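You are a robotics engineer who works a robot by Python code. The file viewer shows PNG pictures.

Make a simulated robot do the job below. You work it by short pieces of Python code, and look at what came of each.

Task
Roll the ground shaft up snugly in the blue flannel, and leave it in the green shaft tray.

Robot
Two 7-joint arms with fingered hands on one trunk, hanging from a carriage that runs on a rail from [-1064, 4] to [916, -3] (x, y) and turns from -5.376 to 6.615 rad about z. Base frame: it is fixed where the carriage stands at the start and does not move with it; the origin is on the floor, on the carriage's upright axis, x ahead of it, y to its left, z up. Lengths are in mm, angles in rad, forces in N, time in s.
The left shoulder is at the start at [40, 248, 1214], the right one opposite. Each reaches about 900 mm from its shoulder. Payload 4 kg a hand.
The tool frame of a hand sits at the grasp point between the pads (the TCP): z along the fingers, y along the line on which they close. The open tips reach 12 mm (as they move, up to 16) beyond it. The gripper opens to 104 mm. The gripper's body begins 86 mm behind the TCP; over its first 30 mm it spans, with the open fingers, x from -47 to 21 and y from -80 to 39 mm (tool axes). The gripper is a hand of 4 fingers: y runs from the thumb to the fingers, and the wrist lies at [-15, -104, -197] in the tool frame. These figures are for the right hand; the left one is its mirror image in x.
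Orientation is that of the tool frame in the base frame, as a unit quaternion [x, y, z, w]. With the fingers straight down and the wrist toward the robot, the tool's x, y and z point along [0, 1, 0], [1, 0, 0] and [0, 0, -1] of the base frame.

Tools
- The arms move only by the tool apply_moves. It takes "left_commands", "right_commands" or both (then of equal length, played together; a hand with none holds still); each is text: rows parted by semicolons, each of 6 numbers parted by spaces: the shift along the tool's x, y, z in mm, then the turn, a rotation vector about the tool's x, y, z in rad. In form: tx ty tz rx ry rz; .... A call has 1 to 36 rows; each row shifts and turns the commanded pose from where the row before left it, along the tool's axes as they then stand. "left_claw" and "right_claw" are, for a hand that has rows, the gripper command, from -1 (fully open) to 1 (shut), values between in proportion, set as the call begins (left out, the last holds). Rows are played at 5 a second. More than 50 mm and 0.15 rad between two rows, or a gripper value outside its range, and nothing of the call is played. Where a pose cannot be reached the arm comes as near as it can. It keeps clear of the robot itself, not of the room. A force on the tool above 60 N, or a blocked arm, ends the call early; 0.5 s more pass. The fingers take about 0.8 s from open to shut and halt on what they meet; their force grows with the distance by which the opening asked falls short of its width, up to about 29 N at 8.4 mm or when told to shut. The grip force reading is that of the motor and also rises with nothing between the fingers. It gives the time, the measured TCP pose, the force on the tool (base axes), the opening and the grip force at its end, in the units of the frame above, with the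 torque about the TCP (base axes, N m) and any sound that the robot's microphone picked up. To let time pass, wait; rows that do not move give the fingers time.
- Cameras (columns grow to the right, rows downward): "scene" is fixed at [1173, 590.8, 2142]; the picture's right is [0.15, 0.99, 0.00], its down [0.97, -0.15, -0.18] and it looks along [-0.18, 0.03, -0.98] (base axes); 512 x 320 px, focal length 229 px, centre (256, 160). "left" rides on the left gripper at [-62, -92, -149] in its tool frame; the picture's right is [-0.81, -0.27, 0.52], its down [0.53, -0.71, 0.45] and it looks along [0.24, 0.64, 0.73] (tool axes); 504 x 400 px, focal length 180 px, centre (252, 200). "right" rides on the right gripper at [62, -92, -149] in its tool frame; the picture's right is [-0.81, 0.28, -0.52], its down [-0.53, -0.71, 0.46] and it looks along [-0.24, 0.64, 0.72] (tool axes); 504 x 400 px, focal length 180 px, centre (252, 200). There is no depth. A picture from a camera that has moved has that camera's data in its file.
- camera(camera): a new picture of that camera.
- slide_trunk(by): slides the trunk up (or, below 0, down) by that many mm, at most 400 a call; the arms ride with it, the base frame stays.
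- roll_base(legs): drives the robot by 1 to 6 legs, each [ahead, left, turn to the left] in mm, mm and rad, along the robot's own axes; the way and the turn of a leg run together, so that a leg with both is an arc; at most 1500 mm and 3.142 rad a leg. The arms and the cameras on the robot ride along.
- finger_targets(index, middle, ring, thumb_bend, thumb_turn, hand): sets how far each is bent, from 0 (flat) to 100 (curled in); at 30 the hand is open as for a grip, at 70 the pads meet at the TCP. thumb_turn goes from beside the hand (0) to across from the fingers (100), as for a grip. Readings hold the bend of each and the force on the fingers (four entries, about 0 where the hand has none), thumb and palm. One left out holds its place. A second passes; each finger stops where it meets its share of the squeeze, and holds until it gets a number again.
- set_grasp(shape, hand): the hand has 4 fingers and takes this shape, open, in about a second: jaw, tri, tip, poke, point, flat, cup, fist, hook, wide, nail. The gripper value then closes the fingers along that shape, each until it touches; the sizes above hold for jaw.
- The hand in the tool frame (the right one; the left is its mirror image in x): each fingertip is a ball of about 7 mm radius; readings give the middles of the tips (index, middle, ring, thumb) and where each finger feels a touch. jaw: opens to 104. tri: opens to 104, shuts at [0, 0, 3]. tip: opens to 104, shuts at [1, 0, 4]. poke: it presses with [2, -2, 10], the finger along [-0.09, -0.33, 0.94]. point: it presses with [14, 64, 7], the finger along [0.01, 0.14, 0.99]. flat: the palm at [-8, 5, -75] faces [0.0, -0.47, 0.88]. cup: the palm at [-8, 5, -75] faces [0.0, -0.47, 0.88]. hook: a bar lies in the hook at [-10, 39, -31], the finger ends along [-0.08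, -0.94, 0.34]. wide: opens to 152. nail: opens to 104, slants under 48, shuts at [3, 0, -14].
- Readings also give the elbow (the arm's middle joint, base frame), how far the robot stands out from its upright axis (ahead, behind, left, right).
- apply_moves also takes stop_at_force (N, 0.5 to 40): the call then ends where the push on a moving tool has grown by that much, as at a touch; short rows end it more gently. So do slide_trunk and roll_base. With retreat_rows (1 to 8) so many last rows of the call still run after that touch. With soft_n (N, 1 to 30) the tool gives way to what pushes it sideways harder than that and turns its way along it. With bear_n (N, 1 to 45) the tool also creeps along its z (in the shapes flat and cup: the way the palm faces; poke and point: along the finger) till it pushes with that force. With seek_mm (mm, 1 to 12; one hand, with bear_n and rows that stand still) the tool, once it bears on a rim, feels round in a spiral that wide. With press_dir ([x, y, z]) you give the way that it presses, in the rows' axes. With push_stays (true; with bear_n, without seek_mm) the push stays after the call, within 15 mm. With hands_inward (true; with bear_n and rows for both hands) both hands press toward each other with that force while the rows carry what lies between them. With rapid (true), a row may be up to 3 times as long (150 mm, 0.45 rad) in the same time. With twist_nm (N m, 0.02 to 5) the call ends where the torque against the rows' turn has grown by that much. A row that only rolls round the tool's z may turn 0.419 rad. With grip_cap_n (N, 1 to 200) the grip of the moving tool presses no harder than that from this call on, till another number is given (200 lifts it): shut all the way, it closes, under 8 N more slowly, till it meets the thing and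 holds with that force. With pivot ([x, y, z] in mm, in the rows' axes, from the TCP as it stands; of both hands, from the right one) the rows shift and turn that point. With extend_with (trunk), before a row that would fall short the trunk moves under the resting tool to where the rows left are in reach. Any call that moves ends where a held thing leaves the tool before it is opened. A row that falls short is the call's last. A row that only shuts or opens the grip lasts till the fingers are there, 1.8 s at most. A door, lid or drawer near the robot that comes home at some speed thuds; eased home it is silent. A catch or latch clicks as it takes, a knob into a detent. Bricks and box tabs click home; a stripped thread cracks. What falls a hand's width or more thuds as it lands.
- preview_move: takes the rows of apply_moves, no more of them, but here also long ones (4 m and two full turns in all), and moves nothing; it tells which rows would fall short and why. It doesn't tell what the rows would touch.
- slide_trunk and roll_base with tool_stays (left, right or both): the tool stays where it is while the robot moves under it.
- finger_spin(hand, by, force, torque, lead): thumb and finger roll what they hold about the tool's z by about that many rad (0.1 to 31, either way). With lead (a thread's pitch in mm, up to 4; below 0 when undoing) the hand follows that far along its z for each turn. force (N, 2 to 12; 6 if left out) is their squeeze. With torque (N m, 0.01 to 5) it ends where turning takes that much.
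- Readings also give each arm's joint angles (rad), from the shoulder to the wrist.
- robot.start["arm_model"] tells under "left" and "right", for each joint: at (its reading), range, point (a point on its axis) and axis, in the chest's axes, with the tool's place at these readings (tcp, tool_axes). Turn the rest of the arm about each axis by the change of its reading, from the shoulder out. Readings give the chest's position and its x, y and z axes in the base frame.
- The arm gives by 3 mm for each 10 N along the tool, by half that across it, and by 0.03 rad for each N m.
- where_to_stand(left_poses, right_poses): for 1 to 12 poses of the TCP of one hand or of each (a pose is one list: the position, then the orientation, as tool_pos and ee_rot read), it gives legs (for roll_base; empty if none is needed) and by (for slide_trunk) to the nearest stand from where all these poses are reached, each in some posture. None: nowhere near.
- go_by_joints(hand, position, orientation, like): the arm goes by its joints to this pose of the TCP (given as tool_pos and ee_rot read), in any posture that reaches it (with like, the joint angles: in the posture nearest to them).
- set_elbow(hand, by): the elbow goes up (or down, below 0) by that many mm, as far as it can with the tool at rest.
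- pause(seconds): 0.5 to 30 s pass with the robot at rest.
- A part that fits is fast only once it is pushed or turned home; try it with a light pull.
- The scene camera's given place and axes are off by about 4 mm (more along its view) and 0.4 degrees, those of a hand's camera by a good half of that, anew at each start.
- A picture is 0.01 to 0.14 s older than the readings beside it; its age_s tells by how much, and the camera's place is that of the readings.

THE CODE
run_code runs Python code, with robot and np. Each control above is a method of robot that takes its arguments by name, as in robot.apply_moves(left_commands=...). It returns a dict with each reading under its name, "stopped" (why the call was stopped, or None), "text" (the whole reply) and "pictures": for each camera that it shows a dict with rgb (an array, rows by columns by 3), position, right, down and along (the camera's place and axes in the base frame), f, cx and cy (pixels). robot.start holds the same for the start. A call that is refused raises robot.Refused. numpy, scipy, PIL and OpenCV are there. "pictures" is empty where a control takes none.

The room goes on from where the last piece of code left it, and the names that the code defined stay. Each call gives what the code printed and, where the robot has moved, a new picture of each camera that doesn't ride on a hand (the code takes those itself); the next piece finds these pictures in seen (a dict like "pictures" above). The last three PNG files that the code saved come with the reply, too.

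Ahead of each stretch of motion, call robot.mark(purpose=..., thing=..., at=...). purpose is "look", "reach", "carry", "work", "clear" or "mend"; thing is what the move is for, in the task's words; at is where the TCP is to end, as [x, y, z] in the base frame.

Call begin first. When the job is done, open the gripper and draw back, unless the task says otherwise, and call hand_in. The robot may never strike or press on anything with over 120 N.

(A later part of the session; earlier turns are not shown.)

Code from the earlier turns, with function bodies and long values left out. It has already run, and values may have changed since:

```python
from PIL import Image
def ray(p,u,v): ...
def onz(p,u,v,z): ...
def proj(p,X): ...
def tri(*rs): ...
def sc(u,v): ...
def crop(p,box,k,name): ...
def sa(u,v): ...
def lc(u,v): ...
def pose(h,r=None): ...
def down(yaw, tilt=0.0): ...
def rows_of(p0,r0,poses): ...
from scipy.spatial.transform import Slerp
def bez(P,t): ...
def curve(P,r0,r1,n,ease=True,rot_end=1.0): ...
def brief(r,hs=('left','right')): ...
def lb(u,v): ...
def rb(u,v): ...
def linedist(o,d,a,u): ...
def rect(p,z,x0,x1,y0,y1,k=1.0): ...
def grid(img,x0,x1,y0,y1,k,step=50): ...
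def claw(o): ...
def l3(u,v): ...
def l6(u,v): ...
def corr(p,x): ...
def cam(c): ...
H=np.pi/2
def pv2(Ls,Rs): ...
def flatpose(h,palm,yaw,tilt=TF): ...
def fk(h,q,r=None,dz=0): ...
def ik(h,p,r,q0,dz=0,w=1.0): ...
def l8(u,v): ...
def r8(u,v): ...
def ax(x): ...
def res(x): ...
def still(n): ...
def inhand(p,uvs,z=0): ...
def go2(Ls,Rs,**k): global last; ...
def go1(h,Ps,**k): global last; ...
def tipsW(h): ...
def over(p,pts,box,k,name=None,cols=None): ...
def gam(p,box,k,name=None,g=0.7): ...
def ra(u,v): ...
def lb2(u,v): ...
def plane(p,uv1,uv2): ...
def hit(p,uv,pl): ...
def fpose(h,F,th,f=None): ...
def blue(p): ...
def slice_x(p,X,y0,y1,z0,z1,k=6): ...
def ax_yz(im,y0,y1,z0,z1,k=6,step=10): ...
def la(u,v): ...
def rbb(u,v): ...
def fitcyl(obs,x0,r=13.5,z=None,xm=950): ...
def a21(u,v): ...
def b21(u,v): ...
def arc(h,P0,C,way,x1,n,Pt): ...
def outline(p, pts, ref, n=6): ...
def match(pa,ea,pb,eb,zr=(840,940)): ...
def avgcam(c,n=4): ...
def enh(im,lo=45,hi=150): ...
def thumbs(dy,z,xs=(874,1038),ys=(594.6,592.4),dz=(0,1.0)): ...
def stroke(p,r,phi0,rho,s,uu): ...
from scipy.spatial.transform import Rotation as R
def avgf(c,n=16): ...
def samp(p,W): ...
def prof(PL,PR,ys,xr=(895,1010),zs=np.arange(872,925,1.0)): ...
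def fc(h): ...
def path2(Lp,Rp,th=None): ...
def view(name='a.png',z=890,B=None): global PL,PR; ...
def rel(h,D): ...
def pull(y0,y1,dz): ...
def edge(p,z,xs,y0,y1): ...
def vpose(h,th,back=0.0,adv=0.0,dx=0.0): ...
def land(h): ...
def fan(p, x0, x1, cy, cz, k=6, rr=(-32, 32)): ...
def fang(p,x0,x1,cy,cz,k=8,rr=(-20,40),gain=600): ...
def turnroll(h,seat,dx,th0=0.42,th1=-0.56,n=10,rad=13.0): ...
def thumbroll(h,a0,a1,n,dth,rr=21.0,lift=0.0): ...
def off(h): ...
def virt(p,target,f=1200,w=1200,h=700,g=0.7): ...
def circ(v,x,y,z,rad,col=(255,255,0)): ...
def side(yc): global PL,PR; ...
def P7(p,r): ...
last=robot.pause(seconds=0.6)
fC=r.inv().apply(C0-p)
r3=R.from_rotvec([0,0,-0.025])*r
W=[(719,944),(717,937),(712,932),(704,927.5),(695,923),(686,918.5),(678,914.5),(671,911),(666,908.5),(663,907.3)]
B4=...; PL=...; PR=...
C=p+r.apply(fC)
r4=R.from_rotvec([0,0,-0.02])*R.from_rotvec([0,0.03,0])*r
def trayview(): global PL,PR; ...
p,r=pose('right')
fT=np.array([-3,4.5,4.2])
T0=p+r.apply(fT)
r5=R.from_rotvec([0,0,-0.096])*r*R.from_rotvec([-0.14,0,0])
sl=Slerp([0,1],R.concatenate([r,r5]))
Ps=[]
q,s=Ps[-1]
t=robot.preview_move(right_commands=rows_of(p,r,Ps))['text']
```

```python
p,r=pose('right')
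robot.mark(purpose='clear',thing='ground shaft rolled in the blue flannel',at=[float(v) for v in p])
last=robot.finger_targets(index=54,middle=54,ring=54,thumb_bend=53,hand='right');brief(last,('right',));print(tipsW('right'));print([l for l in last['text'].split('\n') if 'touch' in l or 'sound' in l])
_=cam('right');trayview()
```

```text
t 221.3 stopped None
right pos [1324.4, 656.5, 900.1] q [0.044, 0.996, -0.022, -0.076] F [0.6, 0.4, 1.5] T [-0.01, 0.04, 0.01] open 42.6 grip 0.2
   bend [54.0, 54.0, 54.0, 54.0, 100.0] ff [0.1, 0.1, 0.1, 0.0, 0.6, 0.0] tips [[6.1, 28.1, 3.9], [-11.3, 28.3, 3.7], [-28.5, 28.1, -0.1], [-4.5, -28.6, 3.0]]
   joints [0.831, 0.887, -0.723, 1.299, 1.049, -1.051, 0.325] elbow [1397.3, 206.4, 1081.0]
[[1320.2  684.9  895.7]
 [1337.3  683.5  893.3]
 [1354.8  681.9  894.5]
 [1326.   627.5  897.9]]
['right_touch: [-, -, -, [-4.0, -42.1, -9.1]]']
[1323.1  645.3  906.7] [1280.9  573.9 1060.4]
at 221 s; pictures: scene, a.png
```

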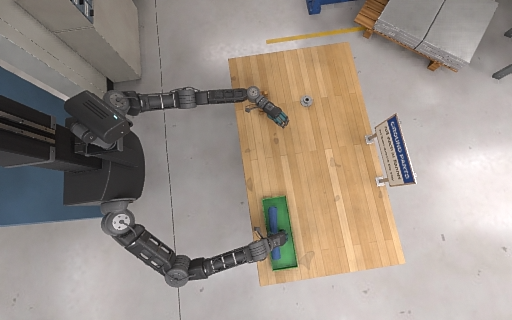

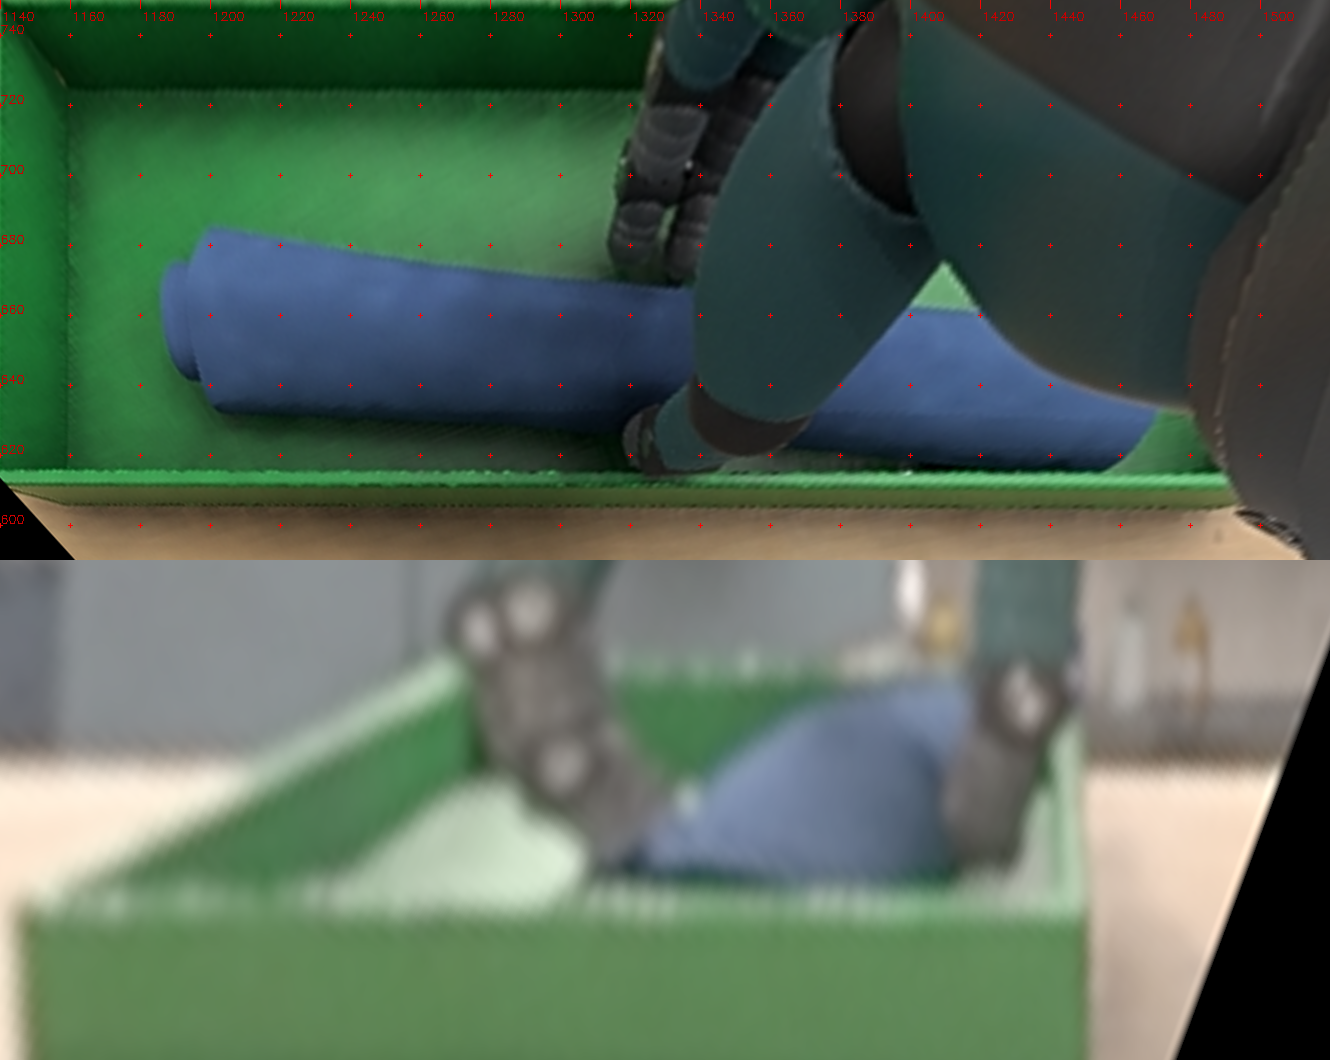

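```python
p,r=pose('right')
Ps=[(p+np.array(d),r) for d in ((0,-0.8,3),(0,-3,9),(0,-5.5,18),(0,-7,32))]
pE=np.array([1385,700,1030.]);rE=down(H,0.45)
Ps+=curve([Ps[-1][0],Ps[-1][0]+np.array([0,0,50.]),pE],r,rE,7)
t=robot.preview_move(right_commands=rows_of(p,r,Ps))['text'];print(t)
if 'every row is in reach' in t:
    robot.mark(purpose='clear',thing='green shaft tray',at=[float(v) for v in pE])
    go1('right',Ps);brief(last,('right',))
    _=cam('right');_=cam('right')
    PR=avgf('right',8);PL=avgf('left',8)
    v=virt(PL,(1250,660,905),f=4000,w=1330,h=450,g=0.6)
    Image.fromarray(np.vstack([grid(rect(PR,899,*B4,3.5),*B4,3.5,20),v['rgb']])).save('a.png');print(PR['position'])
```

```text
every row is in reach
right fingertips at the last pose, as now bent (base frame): [[1379.0, 726.0, 1037.0], [1396.0, 726.0, 1037.0], [1413.0, 724.0, 1041.0], [1389.0, 674.0, 1014.0]]
t 224.0 stopped None
right pos [1386.2, 699.1, 1030.0] q [-0.002, 0.975, 0.22, 0.001] F [-0.1, 0.1, 0.2] T [0.0, 0.02, 0.05] open 42.8 grip 0.1
   bend [54.0, 54.0, 54.0, 54.0, 100.0] ff [0.0, 0.0, 0.1, 0.0, 0.0, 0.0] tips [[6.1, 28.1, 3.9], [-11.3, 28.3, 3.7], [-28.5, 28.1, -0.1], [-4.5, -28.6, 3.0]]
   joints [0.782, 1.045, -0.592, 1.45, 0.948, -0.696, 0.243] elbow [1430.6, 172.6, 1107.8]
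[1326.9  549.  1121.8]
at 224 s; pictures: scene, a.png
```

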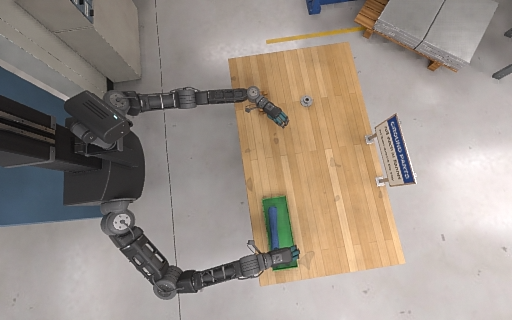

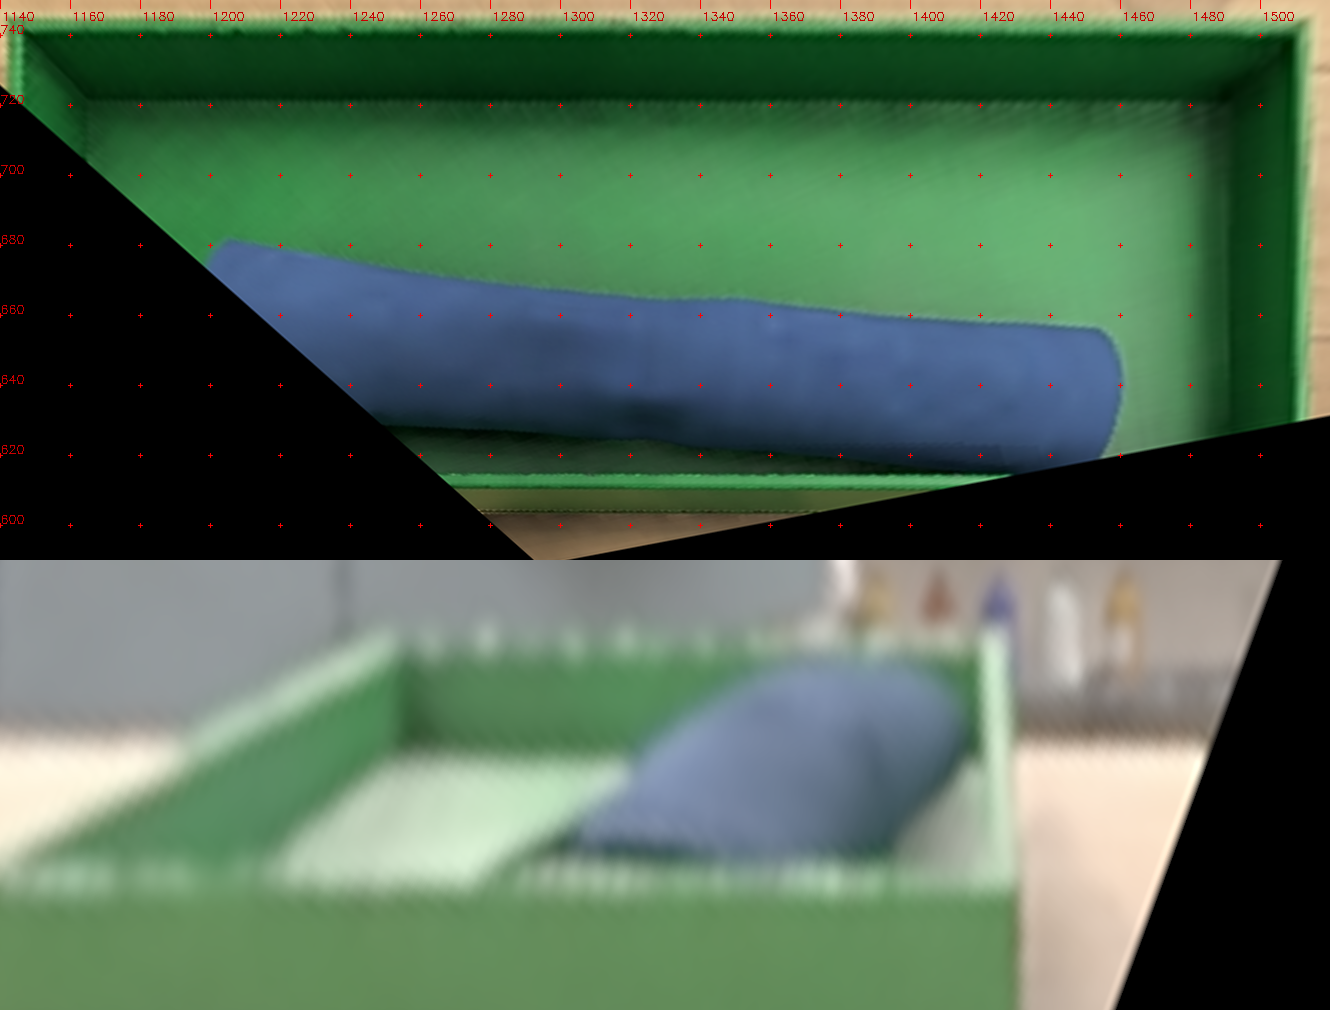

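```python
PR=avgf('right',16)
xs=np.arange(1180,1480,1/4.4);yy=np.arange(695,600,-1/4.4);X,Y=np.meshgrid(xs,yy)
a=samp(PR,np.stack([X,Y,np.full_like(X,899)],-1));m=np.median(a[200:280,500:1000]);g=np.clip(150+(a-m)*260,0,255).astype(np.uint8)
Image.fromarray(grid(np.dstack([g]*3),1180,1480,600,695,4.4,20)).save('a.png')
im=rect(PR,899,1180,1480,600,700,4).astype(int);blue=(im[...,2]>im[...,1]+8)
for x in range(1250,1450,20):
    c=np.where(blue[:,(x-1180)*4])[0];y1,y0=700-c.min()/4,700-c.max()/4
    ang=np.arctan2((y0+y1)/2-PR['position'][1],PR['position'][2]-899);print(x,round(y0),round(y1),'width',round((y1-y0)*np.cos(ang),1))
S0=robot.start['pictures']['scene'];S1=avgcam('scene',4)
Image.fromarray(np.hstack([gam(S0,(220,50,420,295),3,g=1),gam(S1,(220,50,420,295),3,g=1)])).save('c.png')
```

```text
1250 632 674 width 37.6
1270 631 670 width 35.9
1290 630 668 width 34.9
1310 629 666 width 33.8
1330 625 664 width 35.8
1350 623 664 width 38.2
1370 622 662 width 36.7
1390 620 660 width 37.3
1410 618 658 width 38.1
1430 616 658 width 38.6
at 224 s; pictures: a.png, c.png
```

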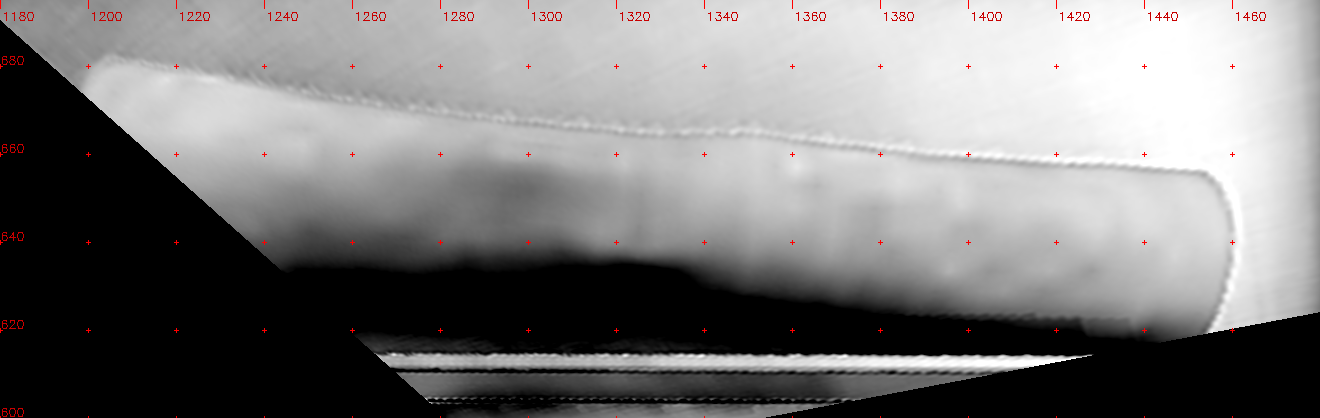

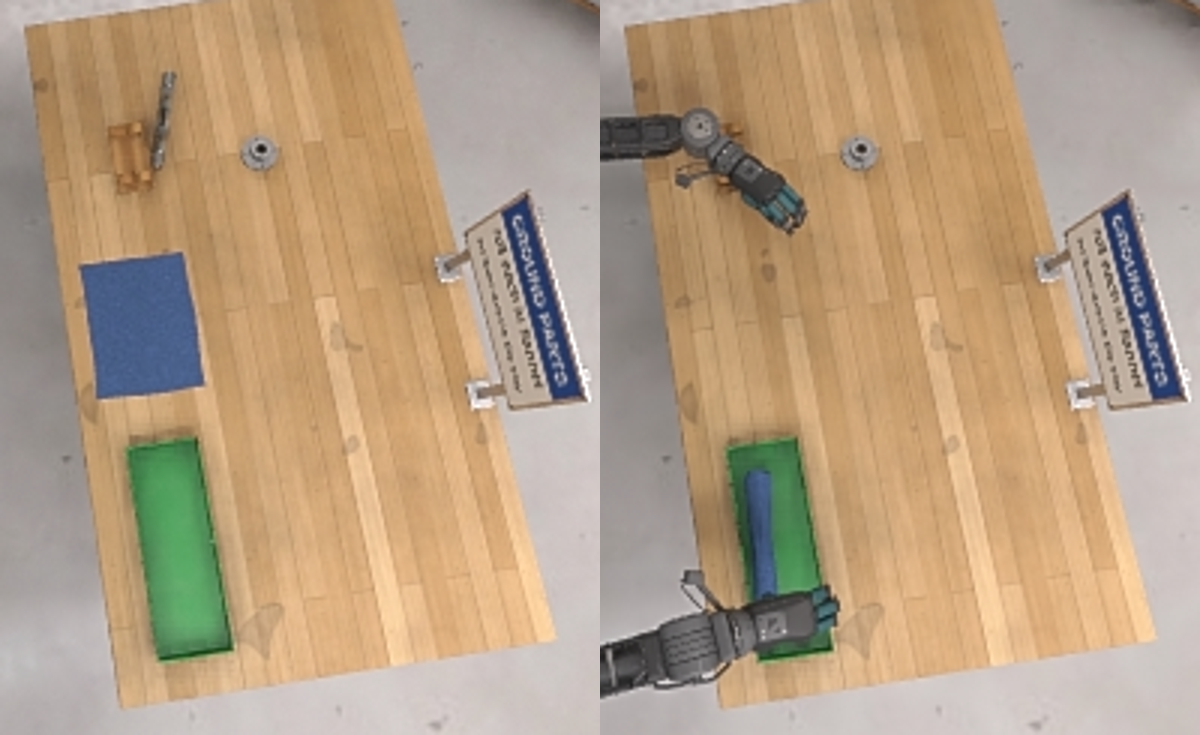

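```python
pl,rl=pose('left');pr,rr=pose('right')
Ls=curve([pl,pl+np.array([0,-10,80.]),np.array([750,650,1060.])],rl,down(0.95,0.6),7)
Rs=curve([pr,pr+np.array([-10,-40,25.]),np.array([1330,570,1070.])],rr,down(H-0.15,0.3),7)
t=pv2(Ls,Rs);print(t)
if 'every row is in reach' in t:
    robot.mark(purpose='clear',thing='green shaft tray',at=[1330.,570.,1070.])
    go2(Ls,Rs,left_claw=-1,right_claw=-1);brief(last)
    PR=avgf('right',6)
    Image.fromarray(grid(rect(PR,899,*B4,3.3),*B4,3.3,20)).save('a.png')
```

```text
every row is in reach
left fingertips at the last pose, as now bent (base frame): [[766.0, 662.0, 1068.0], [752.0, 671.0, 1068.0], [738.0, 679.0, 1071.0], [742.0, 638.0, 1046.0]]
right fingertips at the last pose, as now bent (base frame): [[1327.0, 598.0, 1073.0], [1344.0, 595.0, 1073.0], [1361.0, 592.0, 1077.0], [1329.0, 542.0, 1057.0]]
t 225.9 stopped None
left pos [750.4, 650.2, 1060.1] q [0.289, 0.911, 0.28, 0.089] F [0.8, 0.3, 1.1] T [-0.02, -0.01, 0.0] open 97.0 grip 0.0
   bend [31.0, 30.0, 30.0, 34.0, 97.0] ff [0.1, 0.0, 0.1, 0.1, 0.0, 0.0] tips [[-5.5, 57.0, 2.8], [10.8, 58.8, 3.8], [27.7, 59.1, 0.6], [-0.1, -59.8, 1.2]]
   joints [0.792, 0.874, -0.719, 1.833, 1.009, -0.63, 0.145] elbow [429.3, 219.0, 1074.4]
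right pos [1329.5, 568.5, 1068.8] q [0.075, 0.986, 0.15, 0.011] F [1.1, 1.0, 0.0] T [0.01, 0.0, 0.01] open 96.1 grip 0.0
   bend [31.0, 30.0, 30.0, 34.0, 98.0] ff [0.0, 0.1, 0.1, 0.0, 0.0, 0.0] tips [[6.2, 58.1, 3.3], [-10.0, 59.1, 2.8], [-27.6, 59.5, -0.1], [-0.2, -59.8, 1.0]]
   joints [0.634, 1.367, -0.517, 2.021, 0.833, -1.035, 0.813] elbow [1472.3, 99.6, 1165.6]
at 229 s; pictures: scene, a.png
```

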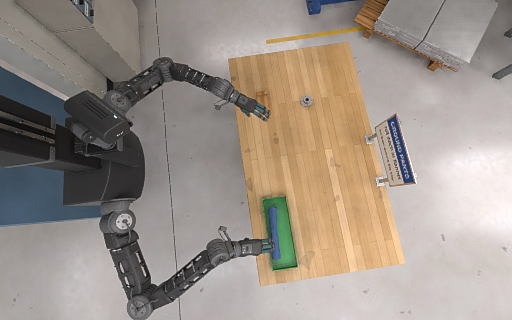

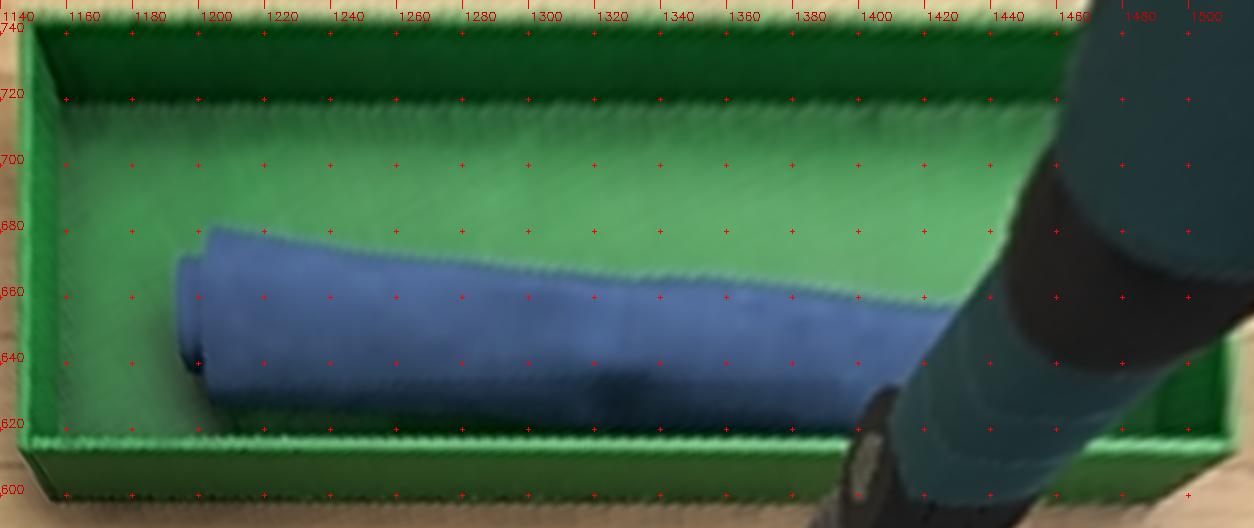

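Request:
hand_in()

```text
Handed in.
```

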